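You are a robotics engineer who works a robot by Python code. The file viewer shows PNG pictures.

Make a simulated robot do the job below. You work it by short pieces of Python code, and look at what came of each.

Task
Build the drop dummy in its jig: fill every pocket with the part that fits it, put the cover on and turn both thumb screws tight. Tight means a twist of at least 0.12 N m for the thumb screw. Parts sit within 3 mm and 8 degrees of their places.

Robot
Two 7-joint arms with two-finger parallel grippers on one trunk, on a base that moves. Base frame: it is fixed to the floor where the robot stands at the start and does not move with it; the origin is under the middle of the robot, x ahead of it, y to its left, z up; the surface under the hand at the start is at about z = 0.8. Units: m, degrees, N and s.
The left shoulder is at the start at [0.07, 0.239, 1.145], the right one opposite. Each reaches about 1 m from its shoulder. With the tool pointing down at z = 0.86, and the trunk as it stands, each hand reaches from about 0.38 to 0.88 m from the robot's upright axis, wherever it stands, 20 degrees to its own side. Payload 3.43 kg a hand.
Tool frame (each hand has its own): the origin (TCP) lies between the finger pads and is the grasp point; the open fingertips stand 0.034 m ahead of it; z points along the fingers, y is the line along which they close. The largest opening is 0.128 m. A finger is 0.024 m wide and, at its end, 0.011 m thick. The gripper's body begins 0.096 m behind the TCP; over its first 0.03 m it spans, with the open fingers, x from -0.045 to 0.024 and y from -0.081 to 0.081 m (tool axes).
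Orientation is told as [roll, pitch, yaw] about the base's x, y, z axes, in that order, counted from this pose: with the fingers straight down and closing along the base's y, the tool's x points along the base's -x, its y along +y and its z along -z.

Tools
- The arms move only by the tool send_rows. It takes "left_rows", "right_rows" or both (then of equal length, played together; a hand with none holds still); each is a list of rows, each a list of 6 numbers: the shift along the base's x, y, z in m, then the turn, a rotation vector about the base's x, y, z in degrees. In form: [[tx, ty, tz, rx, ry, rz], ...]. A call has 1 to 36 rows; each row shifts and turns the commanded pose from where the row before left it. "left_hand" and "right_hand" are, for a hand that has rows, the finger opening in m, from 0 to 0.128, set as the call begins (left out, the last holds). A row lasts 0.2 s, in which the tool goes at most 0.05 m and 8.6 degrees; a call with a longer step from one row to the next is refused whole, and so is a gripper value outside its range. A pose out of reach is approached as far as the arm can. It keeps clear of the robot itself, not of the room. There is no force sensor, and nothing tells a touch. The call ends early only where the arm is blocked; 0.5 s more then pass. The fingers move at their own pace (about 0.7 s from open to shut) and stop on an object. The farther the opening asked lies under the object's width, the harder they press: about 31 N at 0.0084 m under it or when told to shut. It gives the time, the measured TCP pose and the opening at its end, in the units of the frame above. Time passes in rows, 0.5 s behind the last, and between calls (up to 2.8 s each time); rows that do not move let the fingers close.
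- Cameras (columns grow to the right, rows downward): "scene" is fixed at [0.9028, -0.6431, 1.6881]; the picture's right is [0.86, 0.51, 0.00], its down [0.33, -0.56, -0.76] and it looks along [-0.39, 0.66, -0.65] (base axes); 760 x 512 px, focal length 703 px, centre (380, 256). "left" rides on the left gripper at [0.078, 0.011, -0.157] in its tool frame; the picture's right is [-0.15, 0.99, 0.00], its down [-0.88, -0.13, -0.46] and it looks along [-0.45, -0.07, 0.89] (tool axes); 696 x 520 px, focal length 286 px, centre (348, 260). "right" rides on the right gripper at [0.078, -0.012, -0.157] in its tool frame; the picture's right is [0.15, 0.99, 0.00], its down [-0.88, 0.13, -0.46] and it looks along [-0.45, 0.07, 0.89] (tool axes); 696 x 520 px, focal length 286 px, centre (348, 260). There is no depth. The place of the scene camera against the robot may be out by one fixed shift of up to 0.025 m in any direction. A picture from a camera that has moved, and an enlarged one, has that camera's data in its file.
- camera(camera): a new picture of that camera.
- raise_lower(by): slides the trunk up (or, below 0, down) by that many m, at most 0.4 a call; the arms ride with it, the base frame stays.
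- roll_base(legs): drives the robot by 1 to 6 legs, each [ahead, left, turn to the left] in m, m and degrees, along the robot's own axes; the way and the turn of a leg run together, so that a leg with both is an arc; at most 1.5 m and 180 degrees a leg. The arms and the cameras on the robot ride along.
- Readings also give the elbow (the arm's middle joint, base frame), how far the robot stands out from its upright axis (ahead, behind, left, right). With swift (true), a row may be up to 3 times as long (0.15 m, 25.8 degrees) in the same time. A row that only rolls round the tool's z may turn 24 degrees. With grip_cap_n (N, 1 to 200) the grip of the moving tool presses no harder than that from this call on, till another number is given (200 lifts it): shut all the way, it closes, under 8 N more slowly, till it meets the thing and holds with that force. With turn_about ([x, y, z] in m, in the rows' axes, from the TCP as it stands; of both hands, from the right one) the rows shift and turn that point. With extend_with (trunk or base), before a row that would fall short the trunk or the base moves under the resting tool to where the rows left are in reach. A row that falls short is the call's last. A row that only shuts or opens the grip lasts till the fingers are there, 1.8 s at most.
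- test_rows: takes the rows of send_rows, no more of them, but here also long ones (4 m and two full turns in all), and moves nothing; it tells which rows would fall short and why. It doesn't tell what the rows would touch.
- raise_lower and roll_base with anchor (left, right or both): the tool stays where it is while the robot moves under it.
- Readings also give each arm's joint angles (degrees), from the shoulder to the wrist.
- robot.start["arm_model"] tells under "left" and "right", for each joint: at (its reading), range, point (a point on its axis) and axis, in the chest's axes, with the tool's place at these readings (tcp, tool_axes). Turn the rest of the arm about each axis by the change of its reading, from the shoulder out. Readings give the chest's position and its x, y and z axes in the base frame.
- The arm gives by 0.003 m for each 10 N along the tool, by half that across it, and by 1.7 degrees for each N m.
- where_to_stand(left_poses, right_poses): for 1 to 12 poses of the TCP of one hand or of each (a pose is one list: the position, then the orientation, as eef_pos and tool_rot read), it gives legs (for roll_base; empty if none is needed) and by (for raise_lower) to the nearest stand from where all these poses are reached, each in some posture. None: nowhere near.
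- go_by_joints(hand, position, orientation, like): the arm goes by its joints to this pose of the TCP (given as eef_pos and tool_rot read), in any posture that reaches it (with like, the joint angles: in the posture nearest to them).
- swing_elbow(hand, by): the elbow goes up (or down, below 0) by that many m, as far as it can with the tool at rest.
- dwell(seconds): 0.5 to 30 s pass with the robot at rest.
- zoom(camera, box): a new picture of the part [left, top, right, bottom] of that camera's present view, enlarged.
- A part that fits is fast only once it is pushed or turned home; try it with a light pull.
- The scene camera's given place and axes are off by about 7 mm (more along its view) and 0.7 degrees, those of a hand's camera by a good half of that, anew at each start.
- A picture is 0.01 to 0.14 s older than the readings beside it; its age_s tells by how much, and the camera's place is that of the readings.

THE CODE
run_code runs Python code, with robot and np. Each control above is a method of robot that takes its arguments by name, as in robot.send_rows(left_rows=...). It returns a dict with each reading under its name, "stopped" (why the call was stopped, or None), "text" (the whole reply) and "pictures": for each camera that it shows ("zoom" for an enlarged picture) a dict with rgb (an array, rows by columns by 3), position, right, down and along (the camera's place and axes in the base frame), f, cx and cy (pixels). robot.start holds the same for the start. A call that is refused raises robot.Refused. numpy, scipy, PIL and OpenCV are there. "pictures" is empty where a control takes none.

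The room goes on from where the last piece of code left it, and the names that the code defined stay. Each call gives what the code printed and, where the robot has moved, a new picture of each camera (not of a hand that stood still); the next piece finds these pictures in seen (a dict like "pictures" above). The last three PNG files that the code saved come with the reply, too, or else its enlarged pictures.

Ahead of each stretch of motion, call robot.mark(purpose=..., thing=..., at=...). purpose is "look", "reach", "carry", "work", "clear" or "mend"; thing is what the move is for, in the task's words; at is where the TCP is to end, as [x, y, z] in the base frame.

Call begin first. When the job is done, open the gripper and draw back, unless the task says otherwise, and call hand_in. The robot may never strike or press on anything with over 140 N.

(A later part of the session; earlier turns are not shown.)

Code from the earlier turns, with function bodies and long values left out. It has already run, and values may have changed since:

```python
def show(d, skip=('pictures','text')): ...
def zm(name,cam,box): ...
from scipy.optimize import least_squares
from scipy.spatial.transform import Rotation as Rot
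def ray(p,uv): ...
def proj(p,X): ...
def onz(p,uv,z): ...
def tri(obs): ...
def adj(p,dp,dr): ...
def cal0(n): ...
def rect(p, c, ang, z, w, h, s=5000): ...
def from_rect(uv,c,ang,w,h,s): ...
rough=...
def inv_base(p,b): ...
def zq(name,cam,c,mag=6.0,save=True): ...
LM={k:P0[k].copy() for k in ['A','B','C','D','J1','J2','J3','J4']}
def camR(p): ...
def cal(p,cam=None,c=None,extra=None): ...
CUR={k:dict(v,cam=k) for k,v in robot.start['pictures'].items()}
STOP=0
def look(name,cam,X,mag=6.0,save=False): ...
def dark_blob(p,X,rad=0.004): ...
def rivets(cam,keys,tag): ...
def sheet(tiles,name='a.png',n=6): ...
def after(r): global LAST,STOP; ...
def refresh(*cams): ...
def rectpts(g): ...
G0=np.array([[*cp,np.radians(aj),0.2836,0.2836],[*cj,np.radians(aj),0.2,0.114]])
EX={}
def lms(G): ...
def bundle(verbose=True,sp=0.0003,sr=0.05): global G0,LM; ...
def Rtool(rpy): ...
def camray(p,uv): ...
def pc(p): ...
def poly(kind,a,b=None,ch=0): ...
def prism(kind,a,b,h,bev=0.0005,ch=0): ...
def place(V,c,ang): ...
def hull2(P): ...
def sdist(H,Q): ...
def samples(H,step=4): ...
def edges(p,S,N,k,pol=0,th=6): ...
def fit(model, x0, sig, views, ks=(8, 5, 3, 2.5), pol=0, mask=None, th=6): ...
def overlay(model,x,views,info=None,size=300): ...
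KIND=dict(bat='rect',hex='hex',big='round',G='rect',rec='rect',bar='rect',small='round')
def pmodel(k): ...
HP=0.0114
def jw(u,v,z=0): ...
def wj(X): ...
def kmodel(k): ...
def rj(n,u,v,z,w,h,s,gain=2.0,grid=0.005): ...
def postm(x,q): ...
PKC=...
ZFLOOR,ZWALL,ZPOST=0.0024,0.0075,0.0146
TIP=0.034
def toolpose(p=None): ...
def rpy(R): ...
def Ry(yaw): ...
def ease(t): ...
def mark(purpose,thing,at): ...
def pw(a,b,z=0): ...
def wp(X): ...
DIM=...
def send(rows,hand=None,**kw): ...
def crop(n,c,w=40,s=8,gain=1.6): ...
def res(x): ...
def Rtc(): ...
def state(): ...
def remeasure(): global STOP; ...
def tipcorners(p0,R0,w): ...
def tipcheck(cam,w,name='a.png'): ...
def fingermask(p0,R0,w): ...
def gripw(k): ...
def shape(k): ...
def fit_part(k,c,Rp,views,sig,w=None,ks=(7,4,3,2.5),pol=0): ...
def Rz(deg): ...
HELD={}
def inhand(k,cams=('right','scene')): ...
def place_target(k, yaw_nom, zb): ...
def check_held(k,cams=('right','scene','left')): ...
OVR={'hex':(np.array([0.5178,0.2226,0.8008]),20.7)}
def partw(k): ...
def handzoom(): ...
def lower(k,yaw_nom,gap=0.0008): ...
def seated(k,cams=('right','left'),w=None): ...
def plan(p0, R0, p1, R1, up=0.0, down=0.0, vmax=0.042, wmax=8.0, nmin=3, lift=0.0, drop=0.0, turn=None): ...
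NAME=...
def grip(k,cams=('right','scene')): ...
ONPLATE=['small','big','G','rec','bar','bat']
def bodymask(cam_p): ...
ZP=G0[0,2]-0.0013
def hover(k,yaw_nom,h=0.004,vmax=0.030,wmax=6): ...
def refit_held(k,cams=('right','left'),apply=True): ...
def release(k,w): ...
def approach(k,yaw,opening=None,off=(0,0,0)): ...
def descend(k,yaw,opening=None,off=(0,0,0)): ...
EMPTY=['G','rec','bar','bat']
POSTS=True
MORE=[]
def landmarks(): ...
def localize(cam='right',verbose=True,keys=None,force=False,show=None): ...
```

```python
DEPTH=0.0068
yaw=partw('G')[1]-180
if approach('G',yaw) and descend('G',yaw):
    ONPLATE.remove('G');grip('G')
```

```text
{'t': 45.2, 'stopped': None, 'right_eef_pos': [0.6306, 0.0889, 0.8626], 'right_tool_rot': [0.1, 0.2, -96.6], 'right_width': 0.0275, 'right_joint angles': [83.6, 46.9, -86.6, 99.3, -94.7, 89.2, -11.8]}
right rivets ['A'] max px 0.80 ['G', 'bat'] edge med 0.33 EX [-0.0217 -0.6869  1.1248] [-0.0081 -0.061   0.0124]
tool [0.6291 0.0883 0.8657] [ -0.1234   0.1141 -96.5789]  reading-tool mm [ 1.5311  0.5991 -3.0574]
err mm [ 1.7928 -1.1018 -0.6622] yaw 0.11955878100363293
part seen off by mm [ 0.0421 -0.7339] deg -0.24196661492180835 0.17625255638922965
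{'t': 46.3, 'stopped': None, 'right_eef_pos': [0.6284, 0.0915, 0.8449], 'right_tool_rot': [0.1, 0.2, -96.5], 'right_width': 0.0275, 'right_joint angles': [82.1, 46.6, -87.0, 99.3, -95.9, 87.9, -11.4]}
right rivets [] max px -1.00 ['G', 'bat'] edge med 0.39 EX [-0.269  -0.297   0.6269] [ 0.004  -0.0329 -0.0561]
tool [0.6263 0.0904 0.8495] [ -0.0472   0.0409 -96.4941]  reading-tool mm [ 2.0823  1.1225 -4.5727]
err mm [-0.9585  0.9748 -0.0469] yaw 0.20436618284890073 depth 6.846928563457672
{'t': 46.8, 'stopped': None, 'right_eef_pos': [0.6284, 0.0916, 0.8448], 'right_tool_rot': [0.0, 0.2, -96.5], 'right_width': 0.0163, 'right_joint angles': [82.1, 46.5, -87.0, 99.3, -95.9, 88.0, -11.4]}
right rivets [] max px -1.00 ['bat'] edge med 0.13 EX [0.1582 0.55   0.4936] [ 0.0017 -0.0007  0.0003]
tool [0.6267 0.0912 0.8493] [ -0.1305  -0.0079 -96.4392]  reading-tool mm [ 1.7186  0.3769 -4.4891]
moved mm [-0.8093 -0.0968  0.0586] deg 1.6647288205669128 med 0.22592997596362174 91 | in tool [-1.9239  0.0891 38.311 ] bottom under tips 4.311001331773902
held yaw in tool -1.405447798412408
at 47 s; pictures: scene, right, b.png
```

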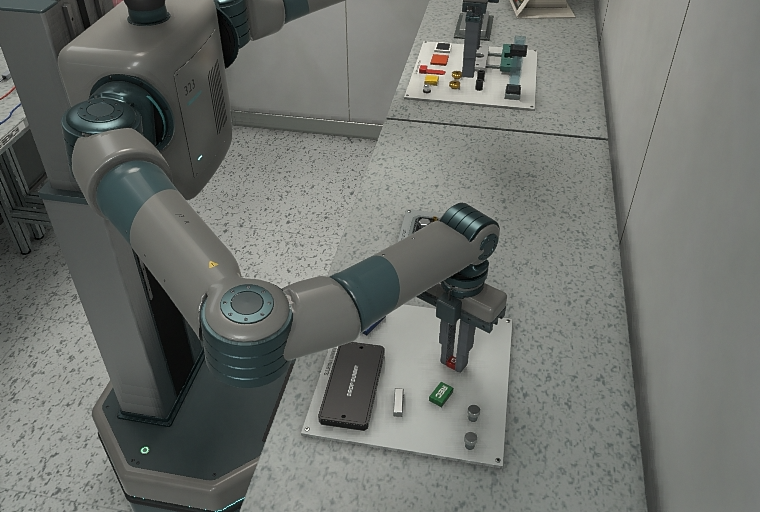

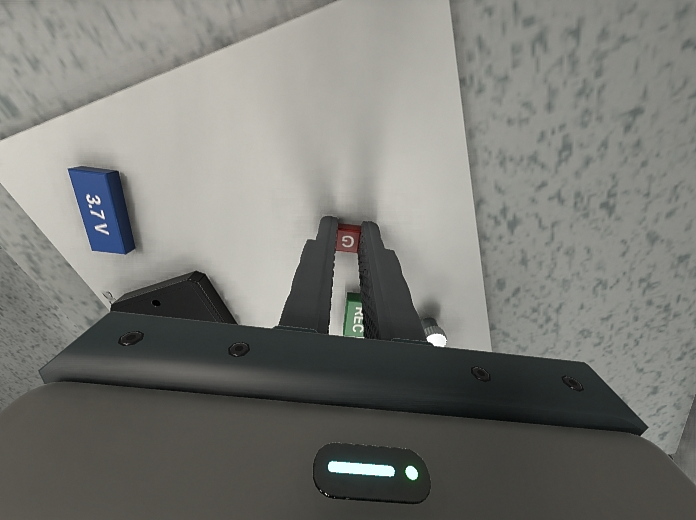

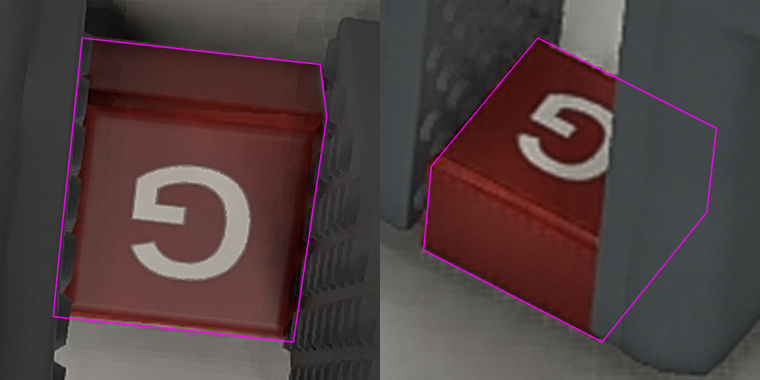

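```python
def square_held():
    Rh=HELD['R'];a=np.degrees(np.arctan2(Rh[1,0],Rh[0,0]));a=round(a/90)*90
    HELD['R']=Rz(a)@np.diag([1.,-1,-1]);HELD['t'][1]=0
square_held();HELD['t'][0]=-0.0015
hover('G',-70.7)
localize('left',verbose=False)
t=refit_held('G',('right','scene','left'));sheet(t,'b.png',3)
sheet(check_held('G'),'a.png',3)
```

```text
{'t': 50.6, 'stopped': None, 'right_eef_pos': [0.447, 0.3089, 0.8606], 'right_tool_rot': [-0.1, -0.1, -71.2], 'right_width': 0.0164, 'right_joint angles': [84.1, 19.7, -88.4, 109.6, -95.5, 91.5, 0.3]}
right rivets ['J3', 'J4'] max px 0.08 []  EX [ 0.4537  0.5523 -0.8891] [ 0.0162  0.0046 -0.0312]
tool [0.4455 0.3076 0.8637] [ -0.1232  -0.0127 -71.1489]  reading-tool mm [ 1.5171  1.3271 -3.1149]
err mm [-0.0128 -1.1125 -0.3179] yaw -0.40050356252548625
held refit mm [-0.1361 -0.0005 -0.6568] deg 0.7973754983460801 med 0.30651415957110206 130
part in jig mm [-32.19    19.4719  11.8393] pocket [-31.  19.] ang 0.39687193576926916
at 51 s; pictures: scene, right, b.png, a.png
```

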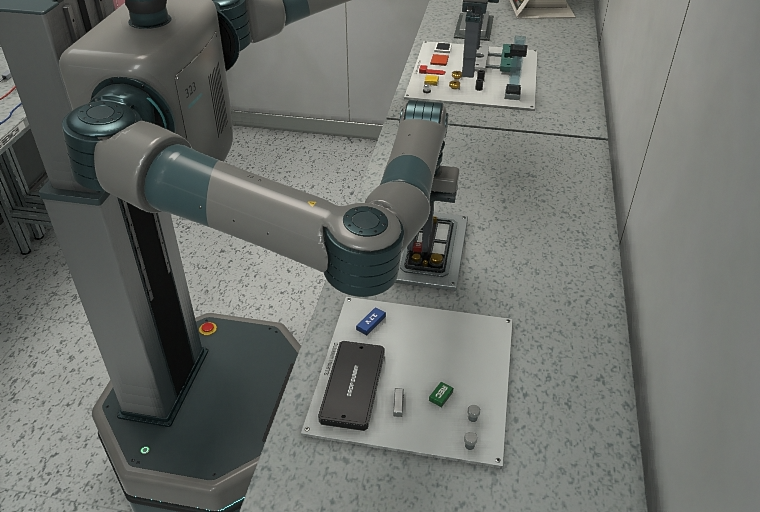

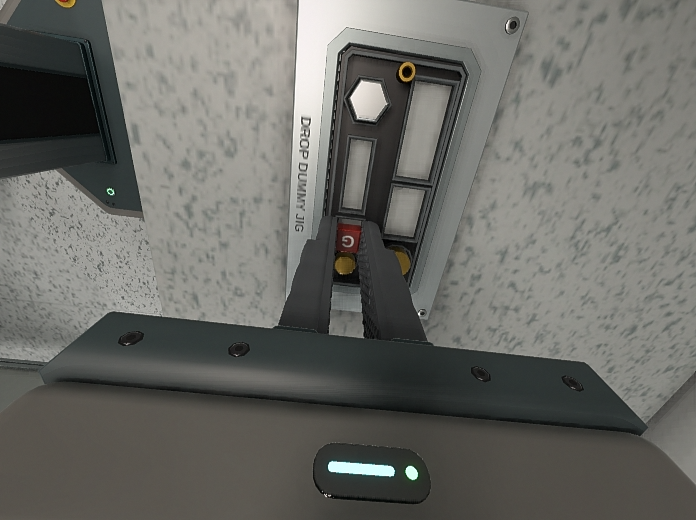

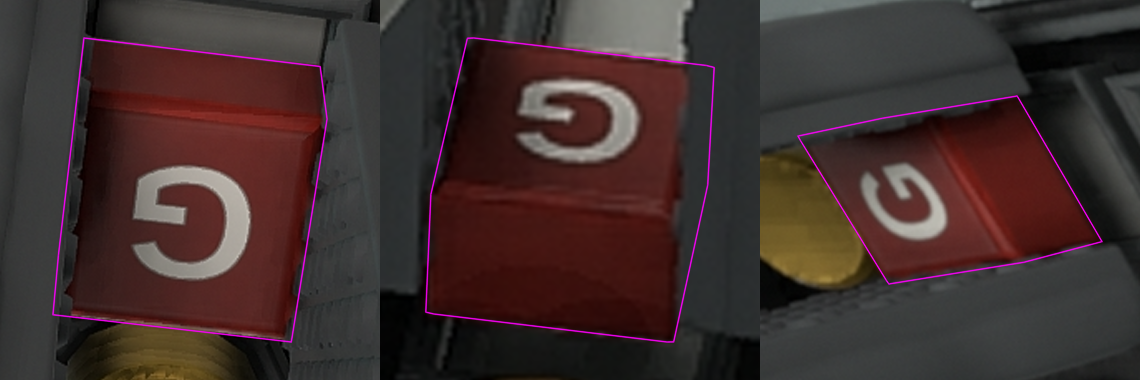

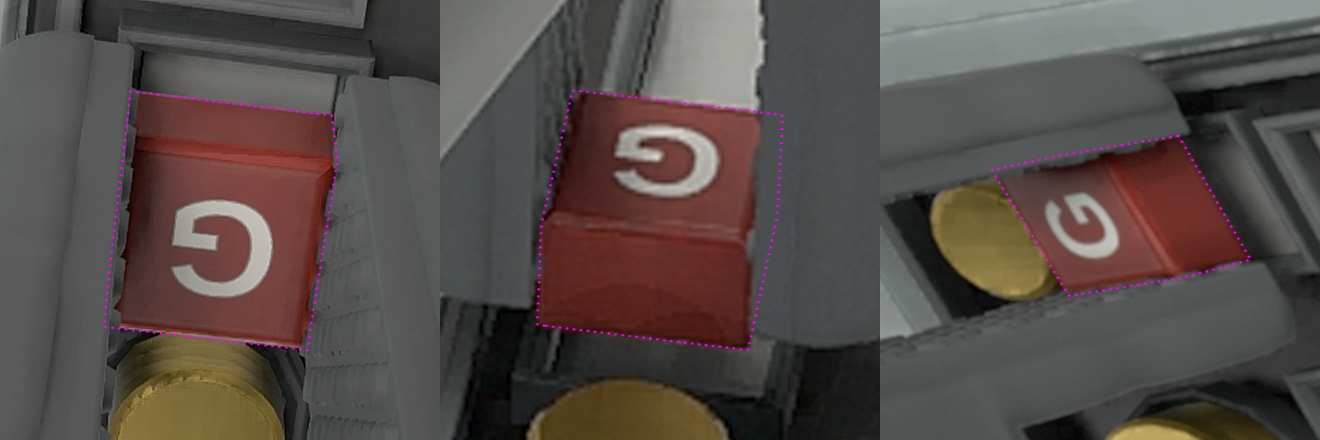

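```python
EMPTY.remove('G')
lower('G',-70.7,gap=0.0006)
localize('left',verbose=False)
sheet(check_held('G'),'a.png',3)
```

```text
{'t': 52.3, 'stopped': None, 'right_eef_pos': [0.446, 0.3098, 0.8532], 'right_tool_rot': [0.0, -0.1, -71.5], 'right_width': 0.0163, 'right_joint angles': [83.5, 19.5, -88.9, 109.5, -96.4, 91.1, 0.7]}
right rivets ['J3', 'J4'] max px 0.13 []  EX [ 0.2754 -0.4874  0.4335] [ 0.0176  0.0049 -0.056 ]
tool [0.4451 0.3082 0.8567] [  0.0479  -0.0771 -71.5476]  reading-tool mm [ 0.8956  1.6281 -3.4576]
zb 0.004445793750922699 err mm [-0.3685 -0.6495  0.3358] yaw -0.0018042626837484477 tips over wall 0.9357592704747966
part in jig mm [-31.5428  19.5313   4.7838] pocket [-31.  19.] ang -0.0018053593332282248
at 52 s; pictures: scene, right, a.png
```

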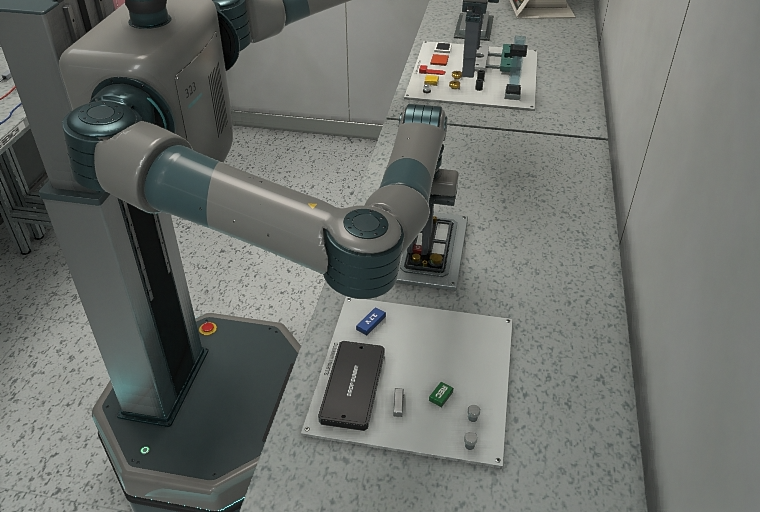

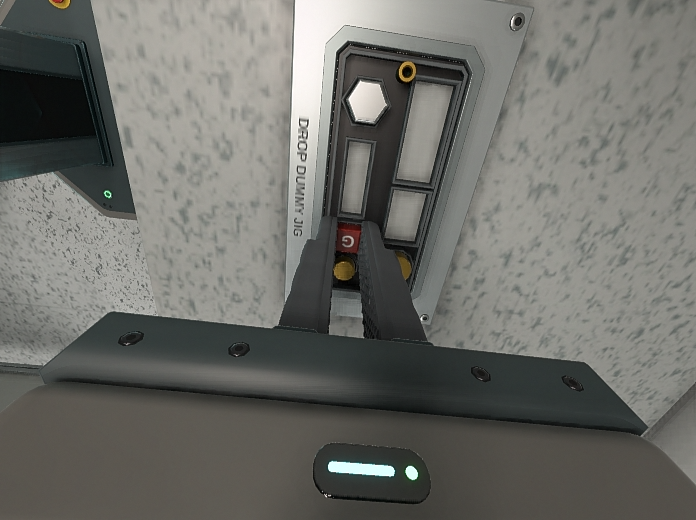

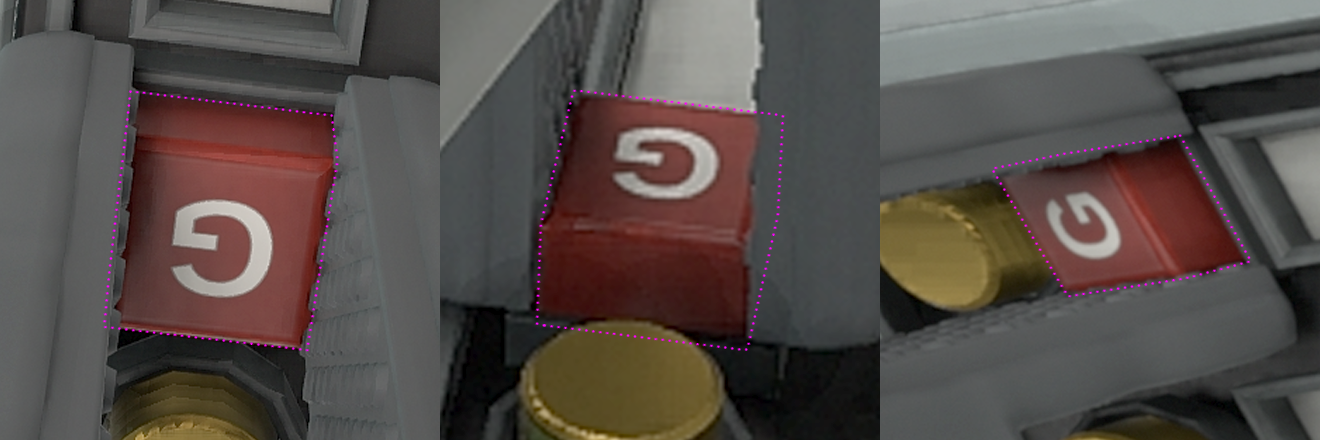

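```python
release('G',0.0245)
```

```text
{'t': 52.8, 'stopped': None, 'right_eef_pos': [0.4461, 0.3095, 0.8522], 'right_tool_rot': [-0.1, -0.2, -71.5], 'right_width': 0.0241, 'right_joint angles': [83.6, 19.3, -88.9, 109.3, -96.3, 91.2, 0.7]}
right rivets ['J3'] max px 2.16 ['prec', 'pbar', 'pbat', 'post'] edge med 0.38 EX [1.0828 0.194  0.9983] [-0.0099 -0.0044  0.0056]
tool [0.4451 0.3093 0.8567] [ -0.1249  -0.2822 -71.4357]  reading-tool mm [ 1.0158  0.2411 -4.4666]
at 53 s; pictures: scene, right, a.png
```

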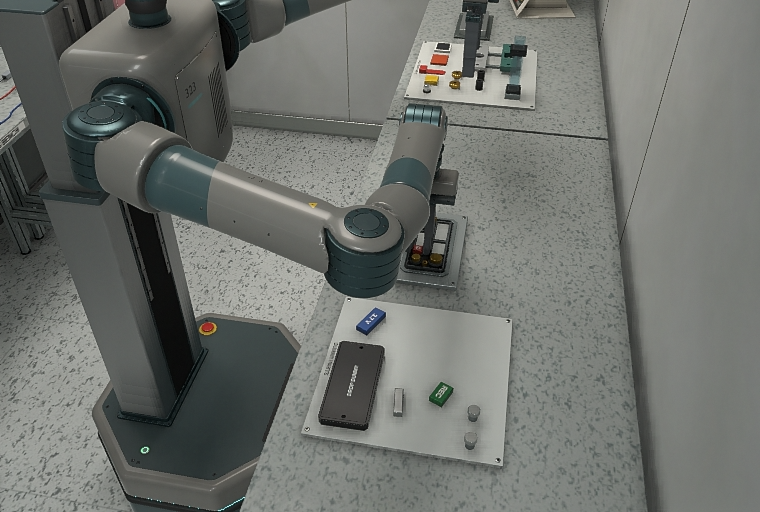

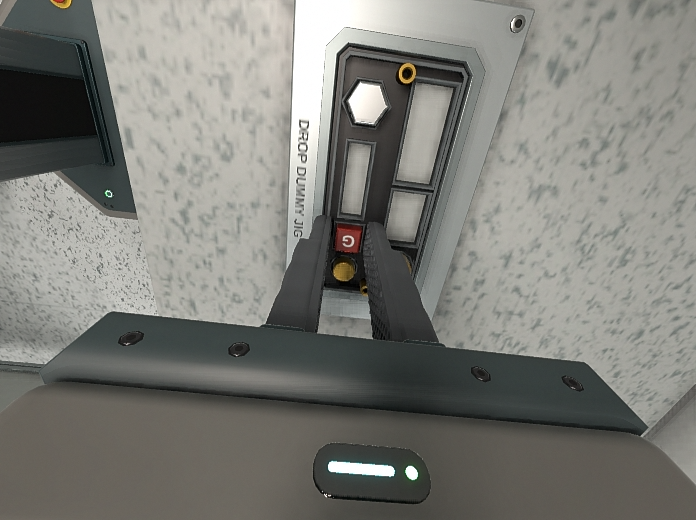

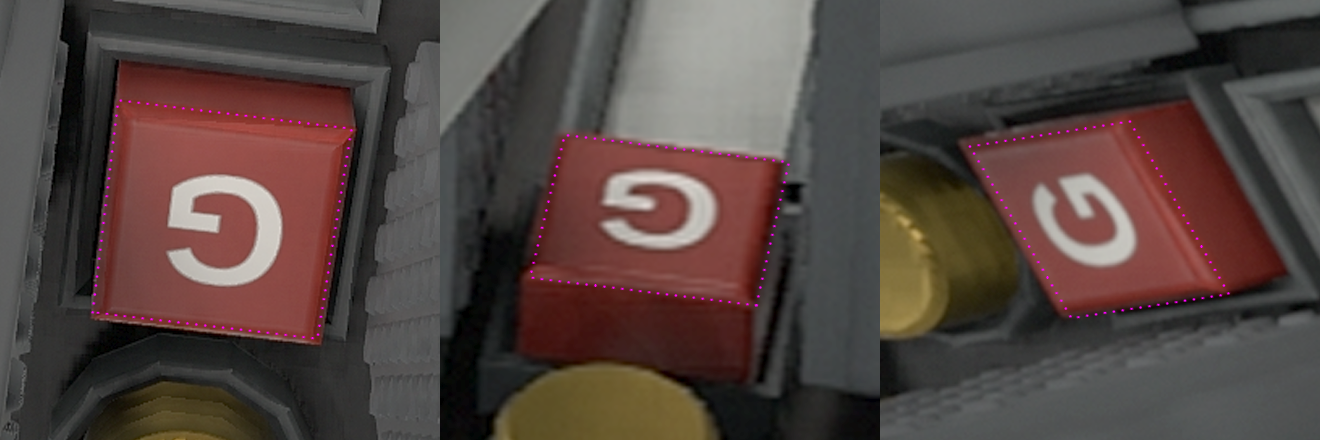

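```python
yaw=partw('bar')[1]-180
if approach('bar',yaw) and descend('bar',yaw):
    ONPLATE.remove('bar');grip('bar')
```

```text
{'t': 56.3, 'stopped': None, 'right_eef_pos': [0.5881, -0.0271, 0.8615], 'right_tool_rot': [0.5, 0.2, -63.4], 'right_width': 0.0241, 'right_joint angles': [82.9, 63.4, -87.2, 111.7, -94.7, 87.2, -49.0]}
right rivets ['B', 'D'] max px 0.08 []  EX [ 0.0502  0.8026 -0.2048] [ 0.0116 -0.023  -0.0346]
tool [ 0.5873 -0.0268  0.8656] [  0.4592   0.1726 -63.3772]  reading-tool mm [ 0.8455 -0.2606 -4.0665]
err mm [ 0.0659 -1.6585 -0.7531] yaw 0.08193906182680166
part seen off by mm [0.3468 0.2458] deg -0.01162481196449153 0.10679608638400141
{'t': 57.4, 'stopped': None, 'right_eef_pos': [0.5888, -0.0224, 0.8471], 'right_tool_rot': [0.0, 0.2, -63.4], 'right_width': 0.0241, 'right_joint angles': [81.4, 62.6, -87.7, 110.9, -95.6, 86.2, -48.9]}
right rivets ['B', 'D'] max px 0.00 []  EX [0.0232 0.215  0.2938] [-0.0003  0.0006  0.0026]
tool [ 0.5876 -0.0236  0.8506] [ -0.0846   0.2092 -63.386 ]  reading-tool mm [ 1.2188  1.1944 -3.5057]
err mm [0.3925 1.5865 1.0861] yaw 0.07310527015233248 depth 5.7139493391832055
{'t': 58.8, 'stopped': None, 'right_eef_pos': [0.589, -0.022, 0.8468], 'right_tool_rot': [-0.1, 0.2, -63.4], 'right_width': 0.0134, 'right_joint angles': [81.4, 62.5, -87.7, 110.8, -95.5, 86.2, -48.9]}
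right rivets ['B', 'D'] max px 0.01 []  EX [-0.1649  0.3421 -0.0472] [ 0.003  -0.0038 -0.0061]
tool [ 0.5877 -0.0231  0.85  ] [ -0.1743   0.2255 -63.3616]  reading-tool mm [ 1.3115  1.1163 -3.226 ]
moved mm [0.7757 0.4989 0.0033] deg 1.0760241295693789 med 0.23414194852486148 86 | in tool [-1.6771 -0.3365 39.098 ] bottom under tips 5.097964848323408
held yaw in tool -0.9778398425499741
at 59 s; pictures: scene, right, b.png
```

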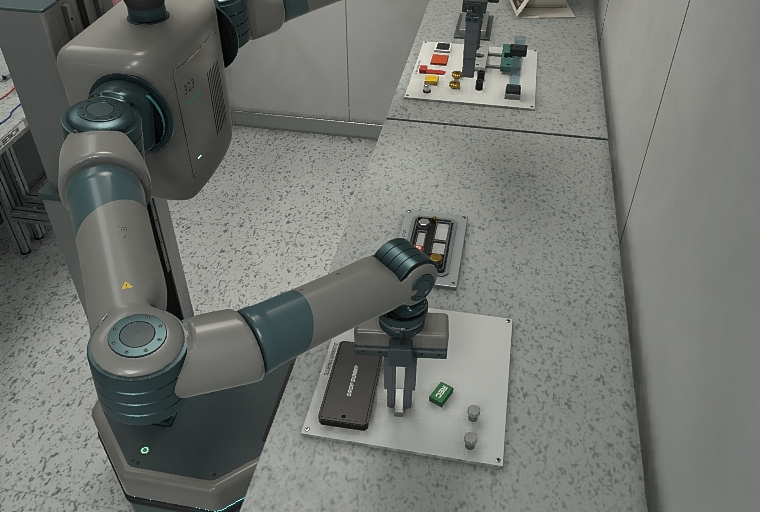

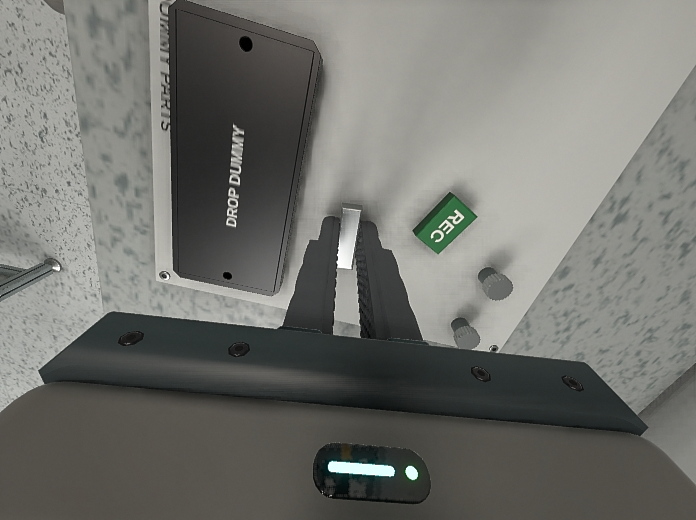

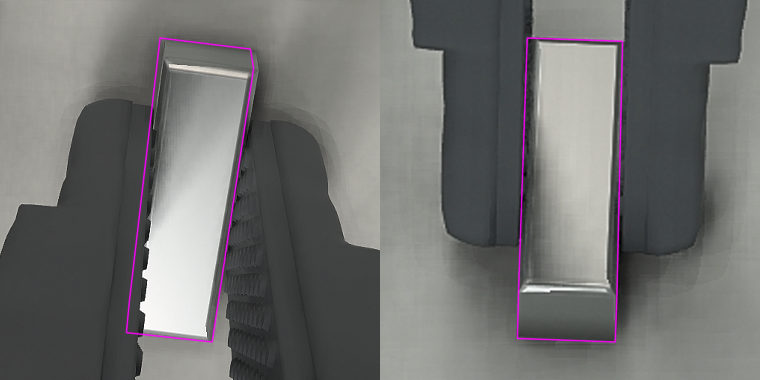

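```python
p0,R0=toolpose();c=p0+R0@HELD['t'];c[2]=ZP;OVR['bar']=(c,partw('bar')[1])
d=R0@np.array([-0.0008,0,0]);d[2]=-0.0013
mark('mend',NAME['bar'],p0+d)
send([[0.,0,0,0,0,0],[float(d[0]),float(d[1]),float(d[2]),0,0,0]],hand=0.019);localize();p,R=state();print('depth',(ZP+HP-p[2]+TIP)*1000)
grip('bar')
```

```text
{'t': 59.8, 'stopped': None, 'right_eef_pos': [0.5889, -0.0231, 0.8452], 'right_tool_rot': [-0.3, 0.2, -63.4], 'right_width': 0.0192, 'right_joint angles': [81.3, 62.5, -87.7, 110.7, -95.5, 86.2, -49.1]}
right rivets ['B', 'D'] max px 0.06 []  EX [-0.6241  0.5667  0.683 ] [ 0.0068 -0.017  -0.0269]
tool [ 0.5877 -0.0237  0.8498] [ -0.1843   0.2407 -63.3171]  reading-tool mm [ 1.1616  0.6327 -4.6339]
depth 6.485735967847711
{'t': 60.5, 'stopped': None, 'right_eef_pos': [0.59, -0.0222, 0.8463], 'right_tool_rot': [-0.3, 0.2, -63.4], 'right_width': 0.0134, 'right_joint angles': [81.3, 62.5, -87.7, 110.5, -95.5, 86.2, -49.2]}
right rivets ['B', 'D'] max px 0.01 []  EX [-0.499   0.6735  0.4219] [ 0.0022 -0.0009 -0.003 ]
tool [ 0.5887 -0.0238  0.8491] [ -0.2813   0.2604 -63.3457]  reading-tool mm [ 1.3237  1.6169 -2.8287]
moved mm [ 0.5767 -0.0119  0.0217] deg 1.1420206448992598 med 0.2949931198288245 80 | in tool [-0.8967 -0.3269 38.1857] bottom under tips 4.185728519380191
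held yaw in tool -1.027327190611912
at 60 s; pictures: scene, b.png
```

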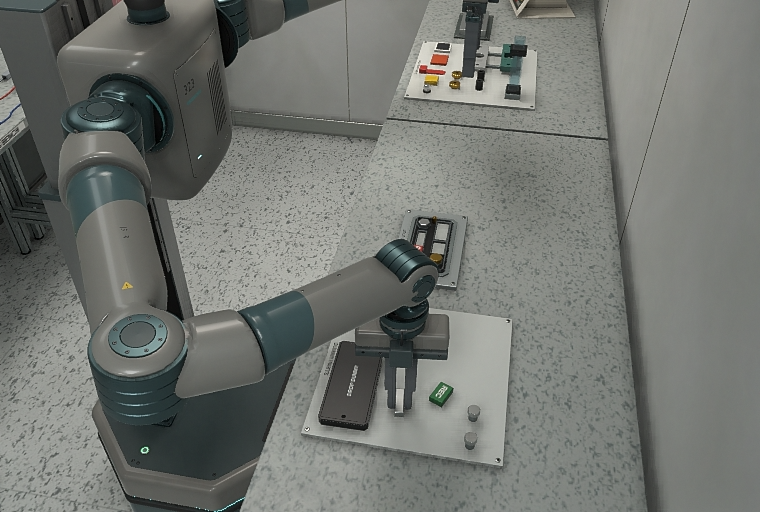

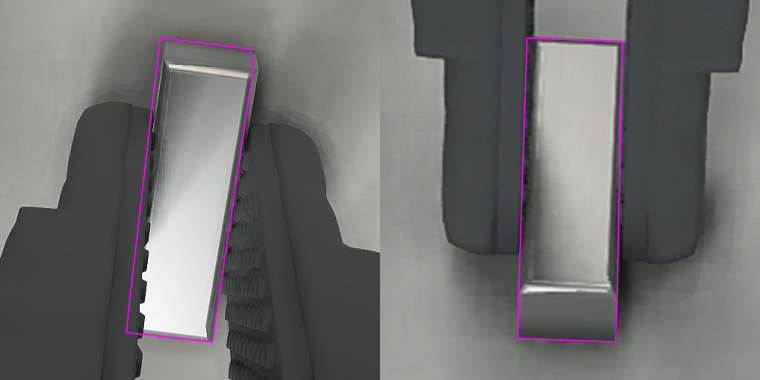

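```python
square_held()
hover('bar',-70.7)
localize('left',verbose=False)
sheet(check_held('bar'),'a.png',3)
t=refit_held('bar',('right','scene','left'),apply=False);sheet(t,'b.png',3)
```

```text
{'t': 65.0, 'stopped': None, 'right_eef_pos': [0.4326, 0.345, 0.8598], 'right_tool_rot': [0.0, 0.1, -70.8], 'right_width': 0.0134, 'right_joint angles': [83.2, 14.4, -88.7, 105.7, -96.7, 91.3, 1.3]}
right rivets ['J1', 'J3'] max px 0.07 []  EX [0.8982 0.6763 1.2073] [ 0.0028 -0.0028 -0.0242]
tool [0.4323 0.3453 0.8641] [ -0.1248  -0.04   -70.7584]  reading-tool mm [ 0.2779 -0.2683 -4.3473]
err mm [-0.5135  0.3334  0.2397] yaw -0.01000868583122383
part in jig mm [ 8.4574 19.4582 11.7404] pocket [ 8. 19.] ang -0.010008685831191915
held refit mm [0.0099 0.0054 0.0268] deg -0.005103794149442138 med 0.24119992547202607 234
at 65 s; pictures: scene, right, a.png, b.png
```

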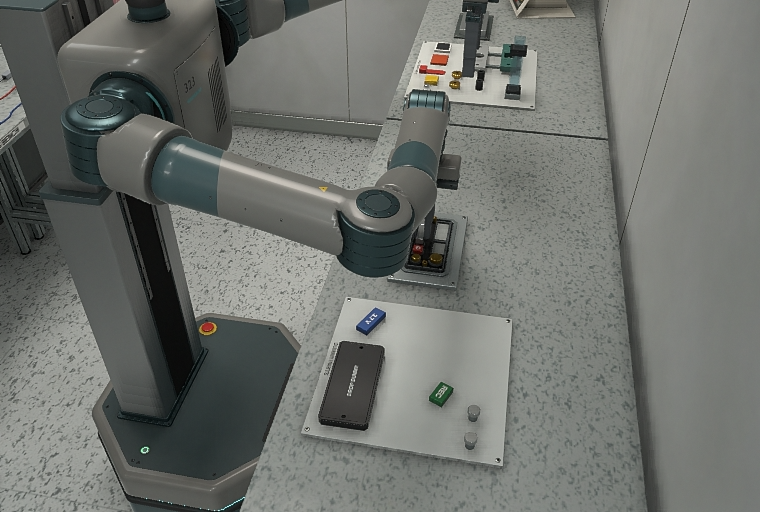

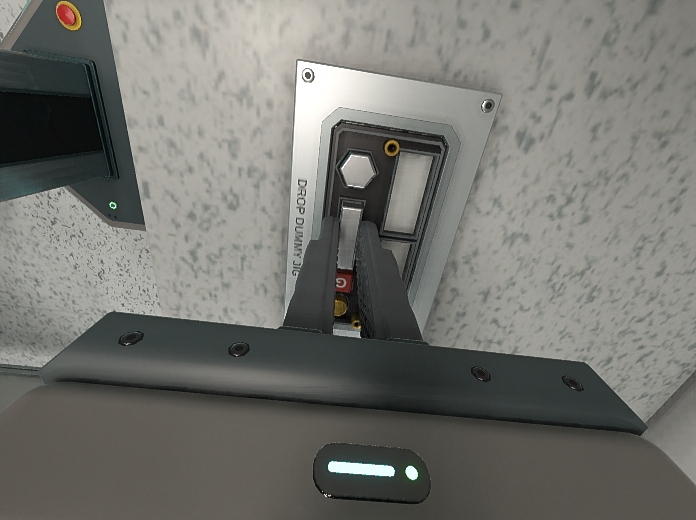

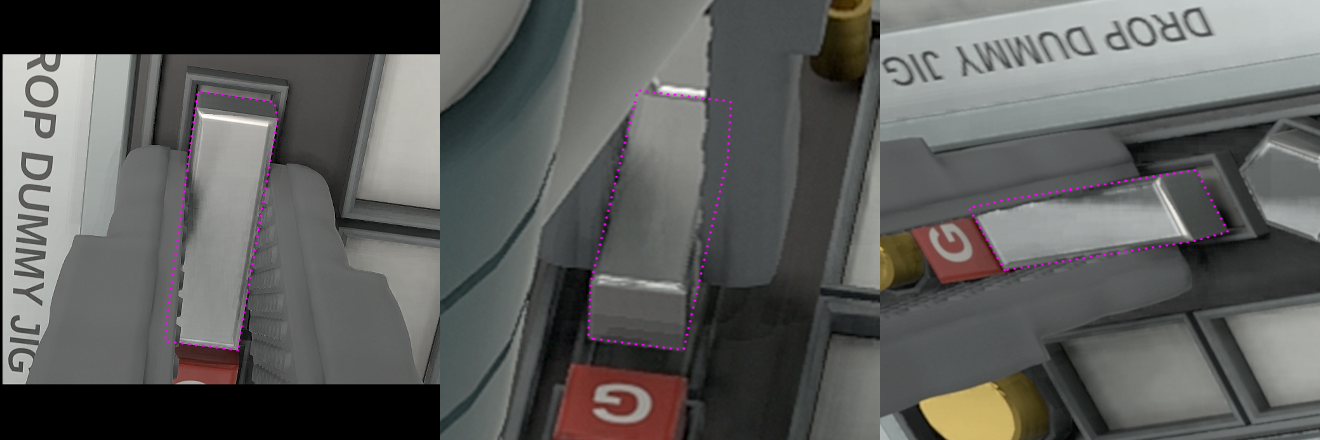

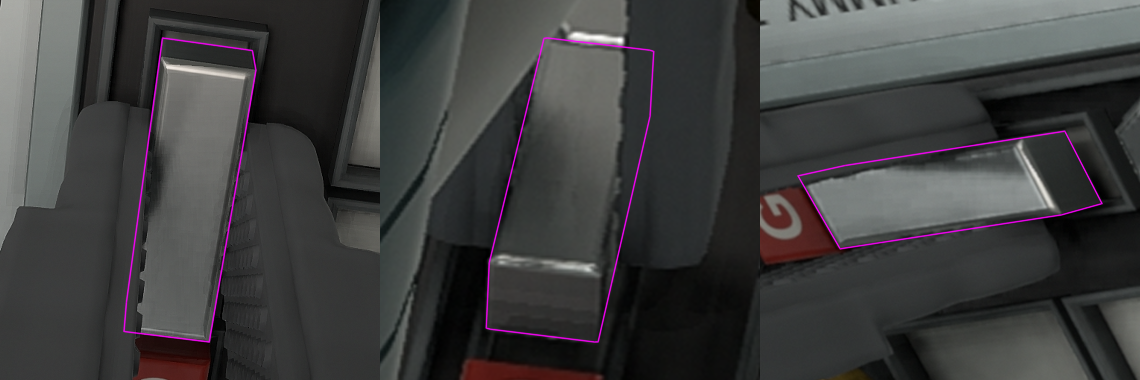

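```python
def lower(k,yaw_nom,gap=0.0006,gain=0.7):
    p0,R0=toolpose();under=HELD['t'][2]-TIP
    zb=max(ZFLOOR+0.0003,ZWALL+gap-under)
    p1,R1=place_target(k,yaw_nom,zb);d=p1-p0;rv=gain*np.degrees(Rot.from_matrix(R1@R0.T).as_rotvec())
    rows=[[*(gain*d[:2]*f),d[2]*g,*(rv*f)] for f,g in((.7,.15),(.3,.25),(0,.25),(0,.22),(0,.13))]
    r=send([[float(x) for x in row] for row in rows]);localize();p,R=state();print('zb',zb,'err mm',(p-p1)*1000,'yaw',rpy(R)[2]-rpy(R1)[2],'tips over wall',(p[2]-TIP-G0[1,2]-ZWALL)*1000)
EMPTY.remove('bar')
lower('bar',-70.7)
localize('left',verbose=False)
sheet(check_held('bar'),'a.png',3)
```

```text
{'t': 66.2, 'stopped': None, 'right_eef_pos': [0.4335, 0.3438, 0.8527], 'right_tool_rot': [0.2, -0.2, -70.9], 'right_width': 0.0134, 'right_joint angles': [82.7, 14.4, -89.3, 105.7, -97.6, 91.0, 1.3]}
right rivets ['J1', 'J3'] max px 0.07 []  EX [ 0.5316 -0.5174  0.7815] [-0.0006 -0.0052  0.0268]
tool [0.4324 0.3443 0.8567] [  0.0513  -0.2091 -70.7251]  reading-tool mm [ 1.1169 -0.5258 -3.9846]
zb 0.003914271480619808 err mm [-0.4526 -0.6092  0.3628] yaw 0.023296017274773817 tips over wall 0.9627663121775722
part in jig mm [ 7.4348 19.5935  4.2806] pocket [ 8. 19.] ang 0.023296017274804685
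at 66 s; pictures: scene, right, a.png
```

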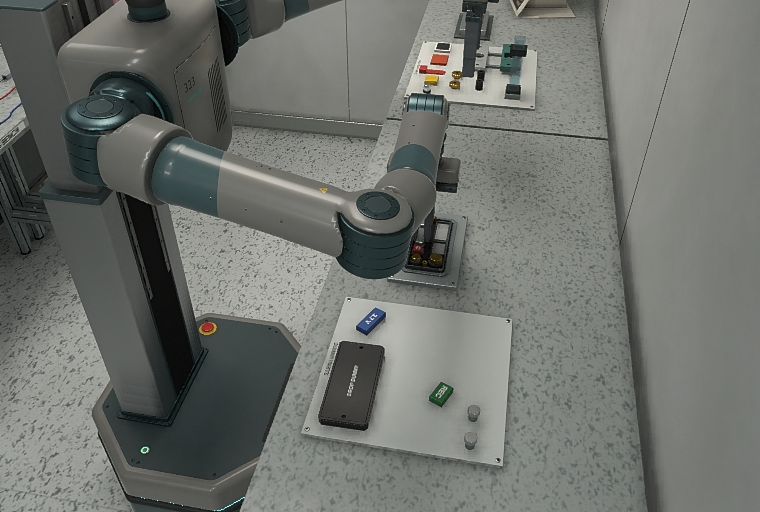

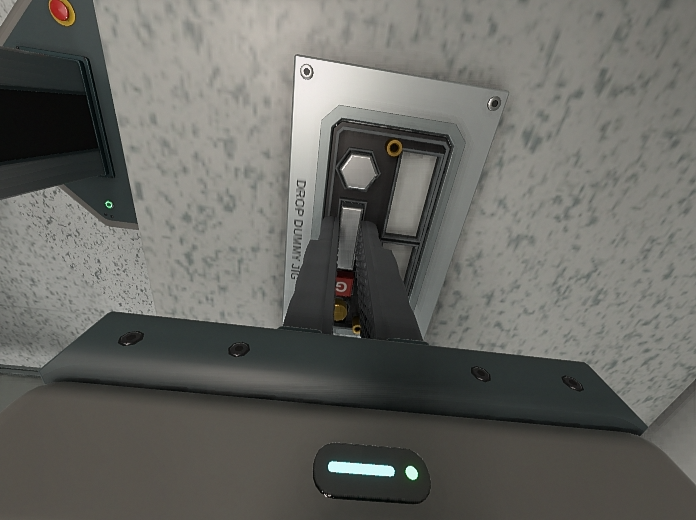

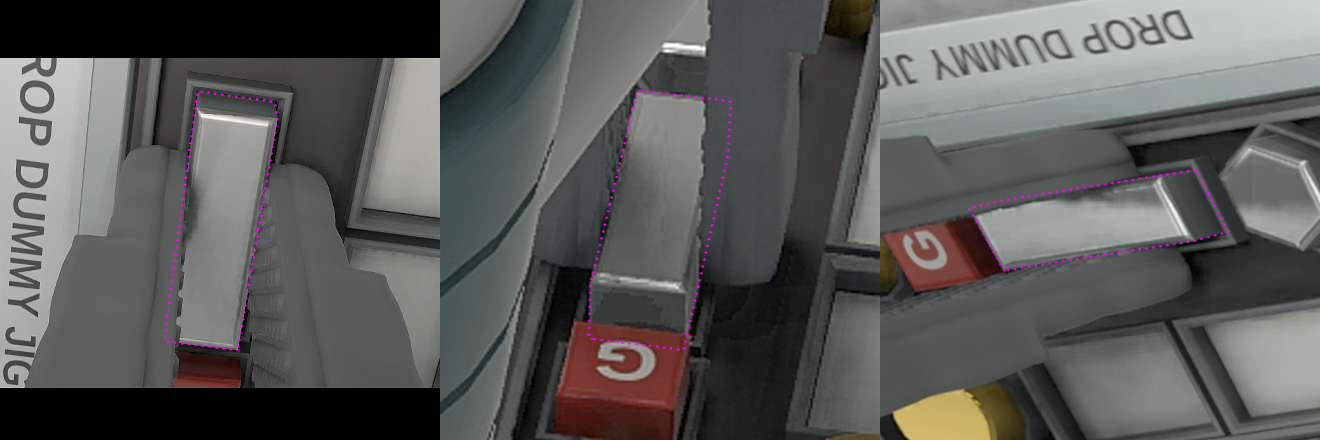

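```python
release('bar',0.033)
```

```text
{'t': 66.8, 'stopped': None, 'right_eef_pos': [0.434, 0.3453, 0.8516], 'right_tool_rot': [0.1, -0.1, -70.9], 'right_width': 0.0329, 'right_joint angles': [82.6, 14.4, -89.2, 105.5, -97.5, 90.9, 1.1]}
right rivets ['J1', 'J3'] max px 0.09 []  EX [-0.4362 -0.5629 -0.5297] [-0.0015 -0.0007  0.0354]
tool [0.4332 0.3442 0.8566] [  0.057   -0.1229 -70.8105]  reading-tool mm [ 0.7504  1.053  -4.9573]
at 67 s; pictures: scene, right, a.png
```

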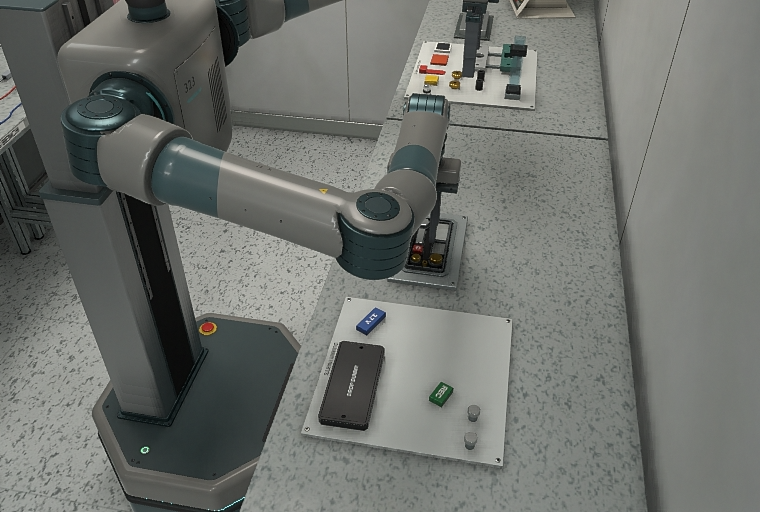

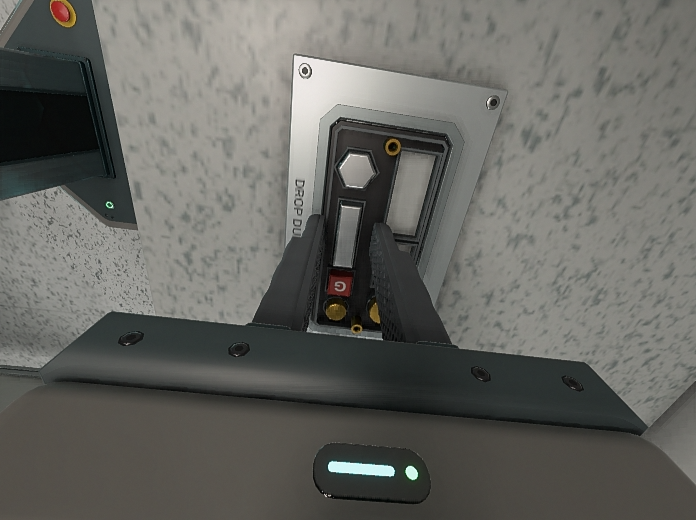

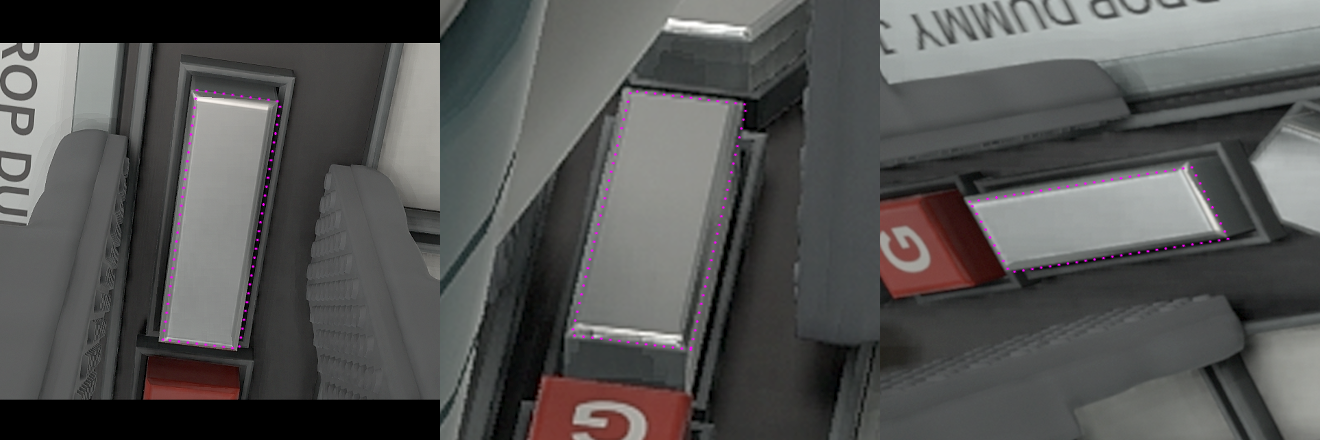

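```python
DEPTH=0.0072
def descend(k,yaw,opening=None,off=(0,0,0),gain=0.7):
    c,a=partw(k);p0,R0=toolpose();p1=c+[0,0,HP-DEPTH+TIP]+off
    V=[look(f'r{STOP}_part','right',c+[0,0,.006])]
    c2,R2,x,info,t=fit_part(k,c,Rz(a),V,[.002,.002,.00005,1e-4,1e-4,.03 if KIND[k]!='round' else 1e-4],w=LAST['right_width'],pol=1)
    print('part seen off by mm',x[:2]*1000,'deg',np.degrees(x[5]),info['med'])
    if np.linalg.norm(x[:2])>0.001: sheet(t,'c.png',1);return False
    pa=p1.copy();pa[:2]=p0[:2]+gain*(p1-p0)[:2]
    send(plan(p0,R0,pa,Ry(yaw),vmax=0.012),hand=opening);localize();p,R=state();d=(c[2]+HP-p[2]+TIP)*1000;print('err mm',(p-p1)*1000,'yaw',rpy(R)[2]-yaw,'depth',d);return d>6.5
yaw=partw('rec')[1]-180
if approach('rec',yaw) and descend('rec',yaw):
    ONPLATE.remove('rec');grip('rec')
```

```text
{'t': 70.6, 'stopped': None, 'right_eef_pos': [0.6379, 0.0232, 0.8636], 'right_tool_rot': [0.3, 0.1, -94.1], 'right_width': 0.033, 'right_joint angles': [82.6, 54.4, -85.3, 100.7, -94.9, 89.1, -20.3]}
right rivets ['D'] max px 0.28 ['rec', 'bat'] edge med 0.21 EX [ 0.4845 -0.3116 -0.2208] [-0.0149 -0.0794  0.017 ]
tool [0.6363 0.0208 0.8654] [  0.2538   0.1349 -94.1762]  reading-tool mm [ 1.5613  2.3943 -1.7579]
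err mm [-0.9963 -0.9326 -0.9617] yaw 0.043615958934992705
part seen off by mm [ 0.0825 -0.3678] deg -0.027007708915758908 0.15818886145419597
{'t': 71.7, 'stopped': None, 'right_eef_pos': [0.6386, 0.0228, 0.8465], 'right_tool_rot': [0.0, -0.2, -94.3], 'right_width': 0.033, 'right_joint angles': [81.3, 53.8, -85.8, 99.8, -95.7, 88.2, -20.6]}
right rivets ['D'] max px 0.24 ['rec', 'bat'] edge med 0.17 EX [0.5959 0.5773 0.6402] [-0.0068 -0.0255 -0.0542]
tool [0.6373 0.0222 0.8499] [ -0.2399  -0.2626 -94.1415]  reading-tool mm [ 1.2852  0.5592 -3.3609]
err mm [-0.0202  0.5025  0.7412] yaw 0.07824298342053737 depth 6.458766221626417
at 72 s; pictures: scene, right, 619_zoom.png, 620_zoom.png, 621_zoom.png
```

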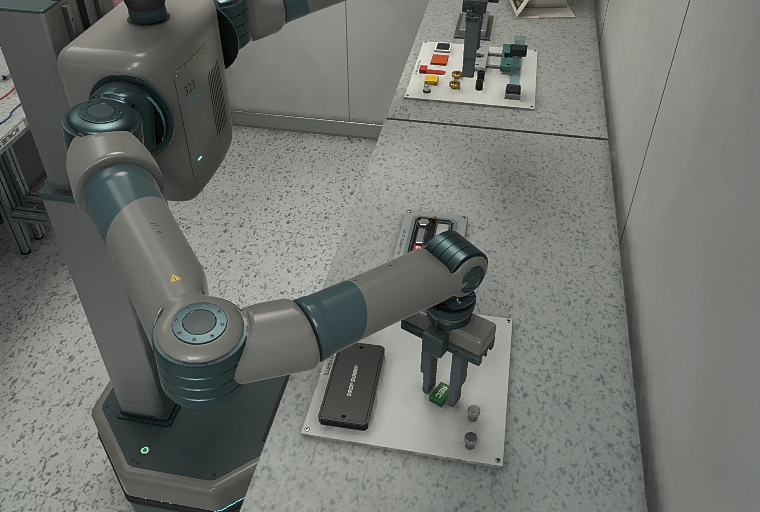

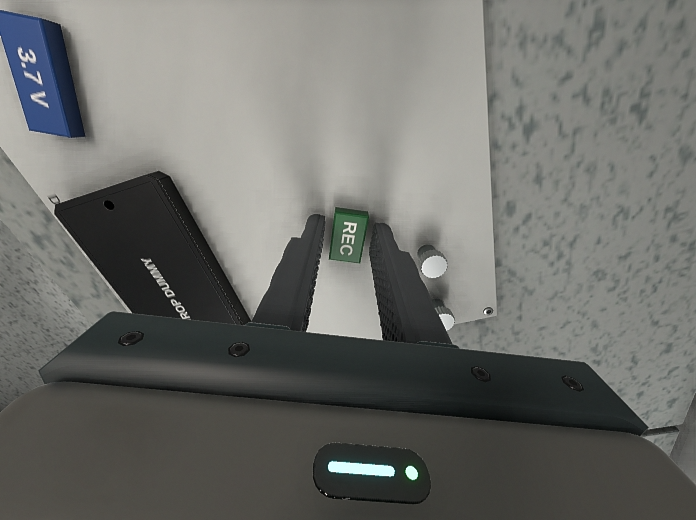

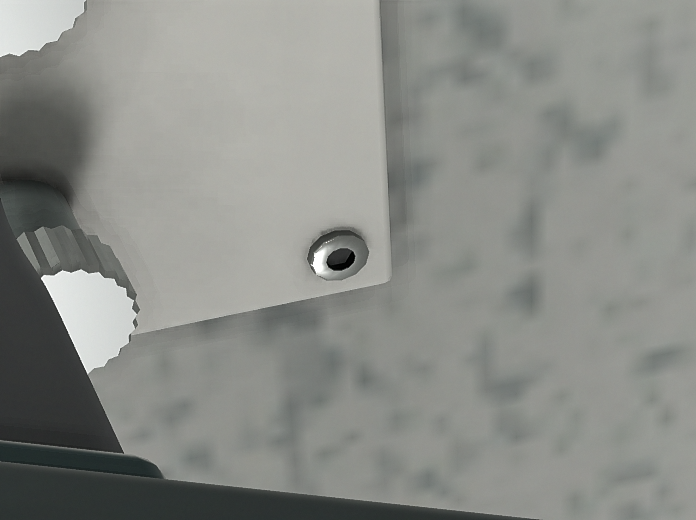

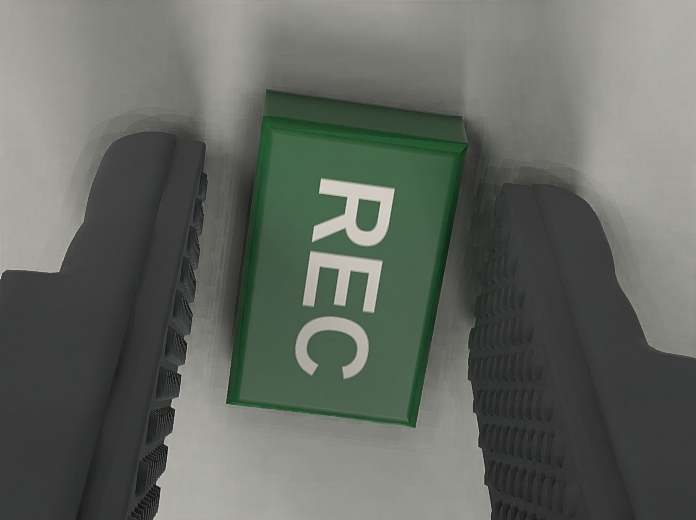

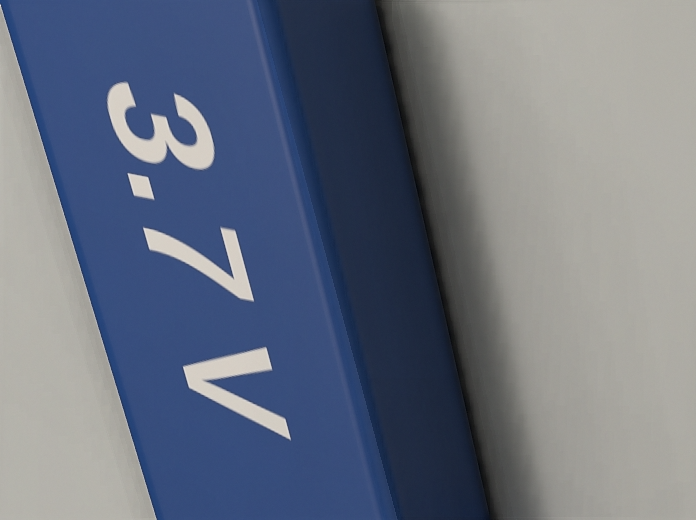

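```python
_=look('r_s1near','right',np.r_[rough['s1']+[0.0005,0.001],ZP+0.015]);_=look('r_covnear','right',np.r_[rough['cover'],ZP+0.012]+[-0.02,0.06,0],mag=3)
ONPLATE.remove('rec');grip('rec')
```

```text
{'t': 72.7, 'stopped': None, 'right_eef_pos': [0.6385, 0.0229, 0.8463], 'right_tool_rot': [-0.3, -0.3, -94.7], 'right_width': 0.0219, 'right_joint angles': [81.2, 53.8, -85.7, 99.7, -95.6, 88.3, -20.1]}
right rivets ['D'] max px 0.01 ['bat'] edge med 0.23 EX [-0.5739  0.2946 -0.5364] [0.0084 0.0005 0.0072]
tool [0.637  0.0226 0.8495] [ -0.2667  -0.299  -94.6411]  reading-tool mm [ 1.5234  0.27   -3.2294]
moved mm [-0.5927 -0.4665  0.1276] deg -0.4655428019915792 med 0.5227126774377346 211 | in tool [-1.1719  0.0556 38.4889] bottom under tips 4.488916345987443
held yaw in tool 0.0428659738032306
at 73 s; pictures: scene, right, b.png
```

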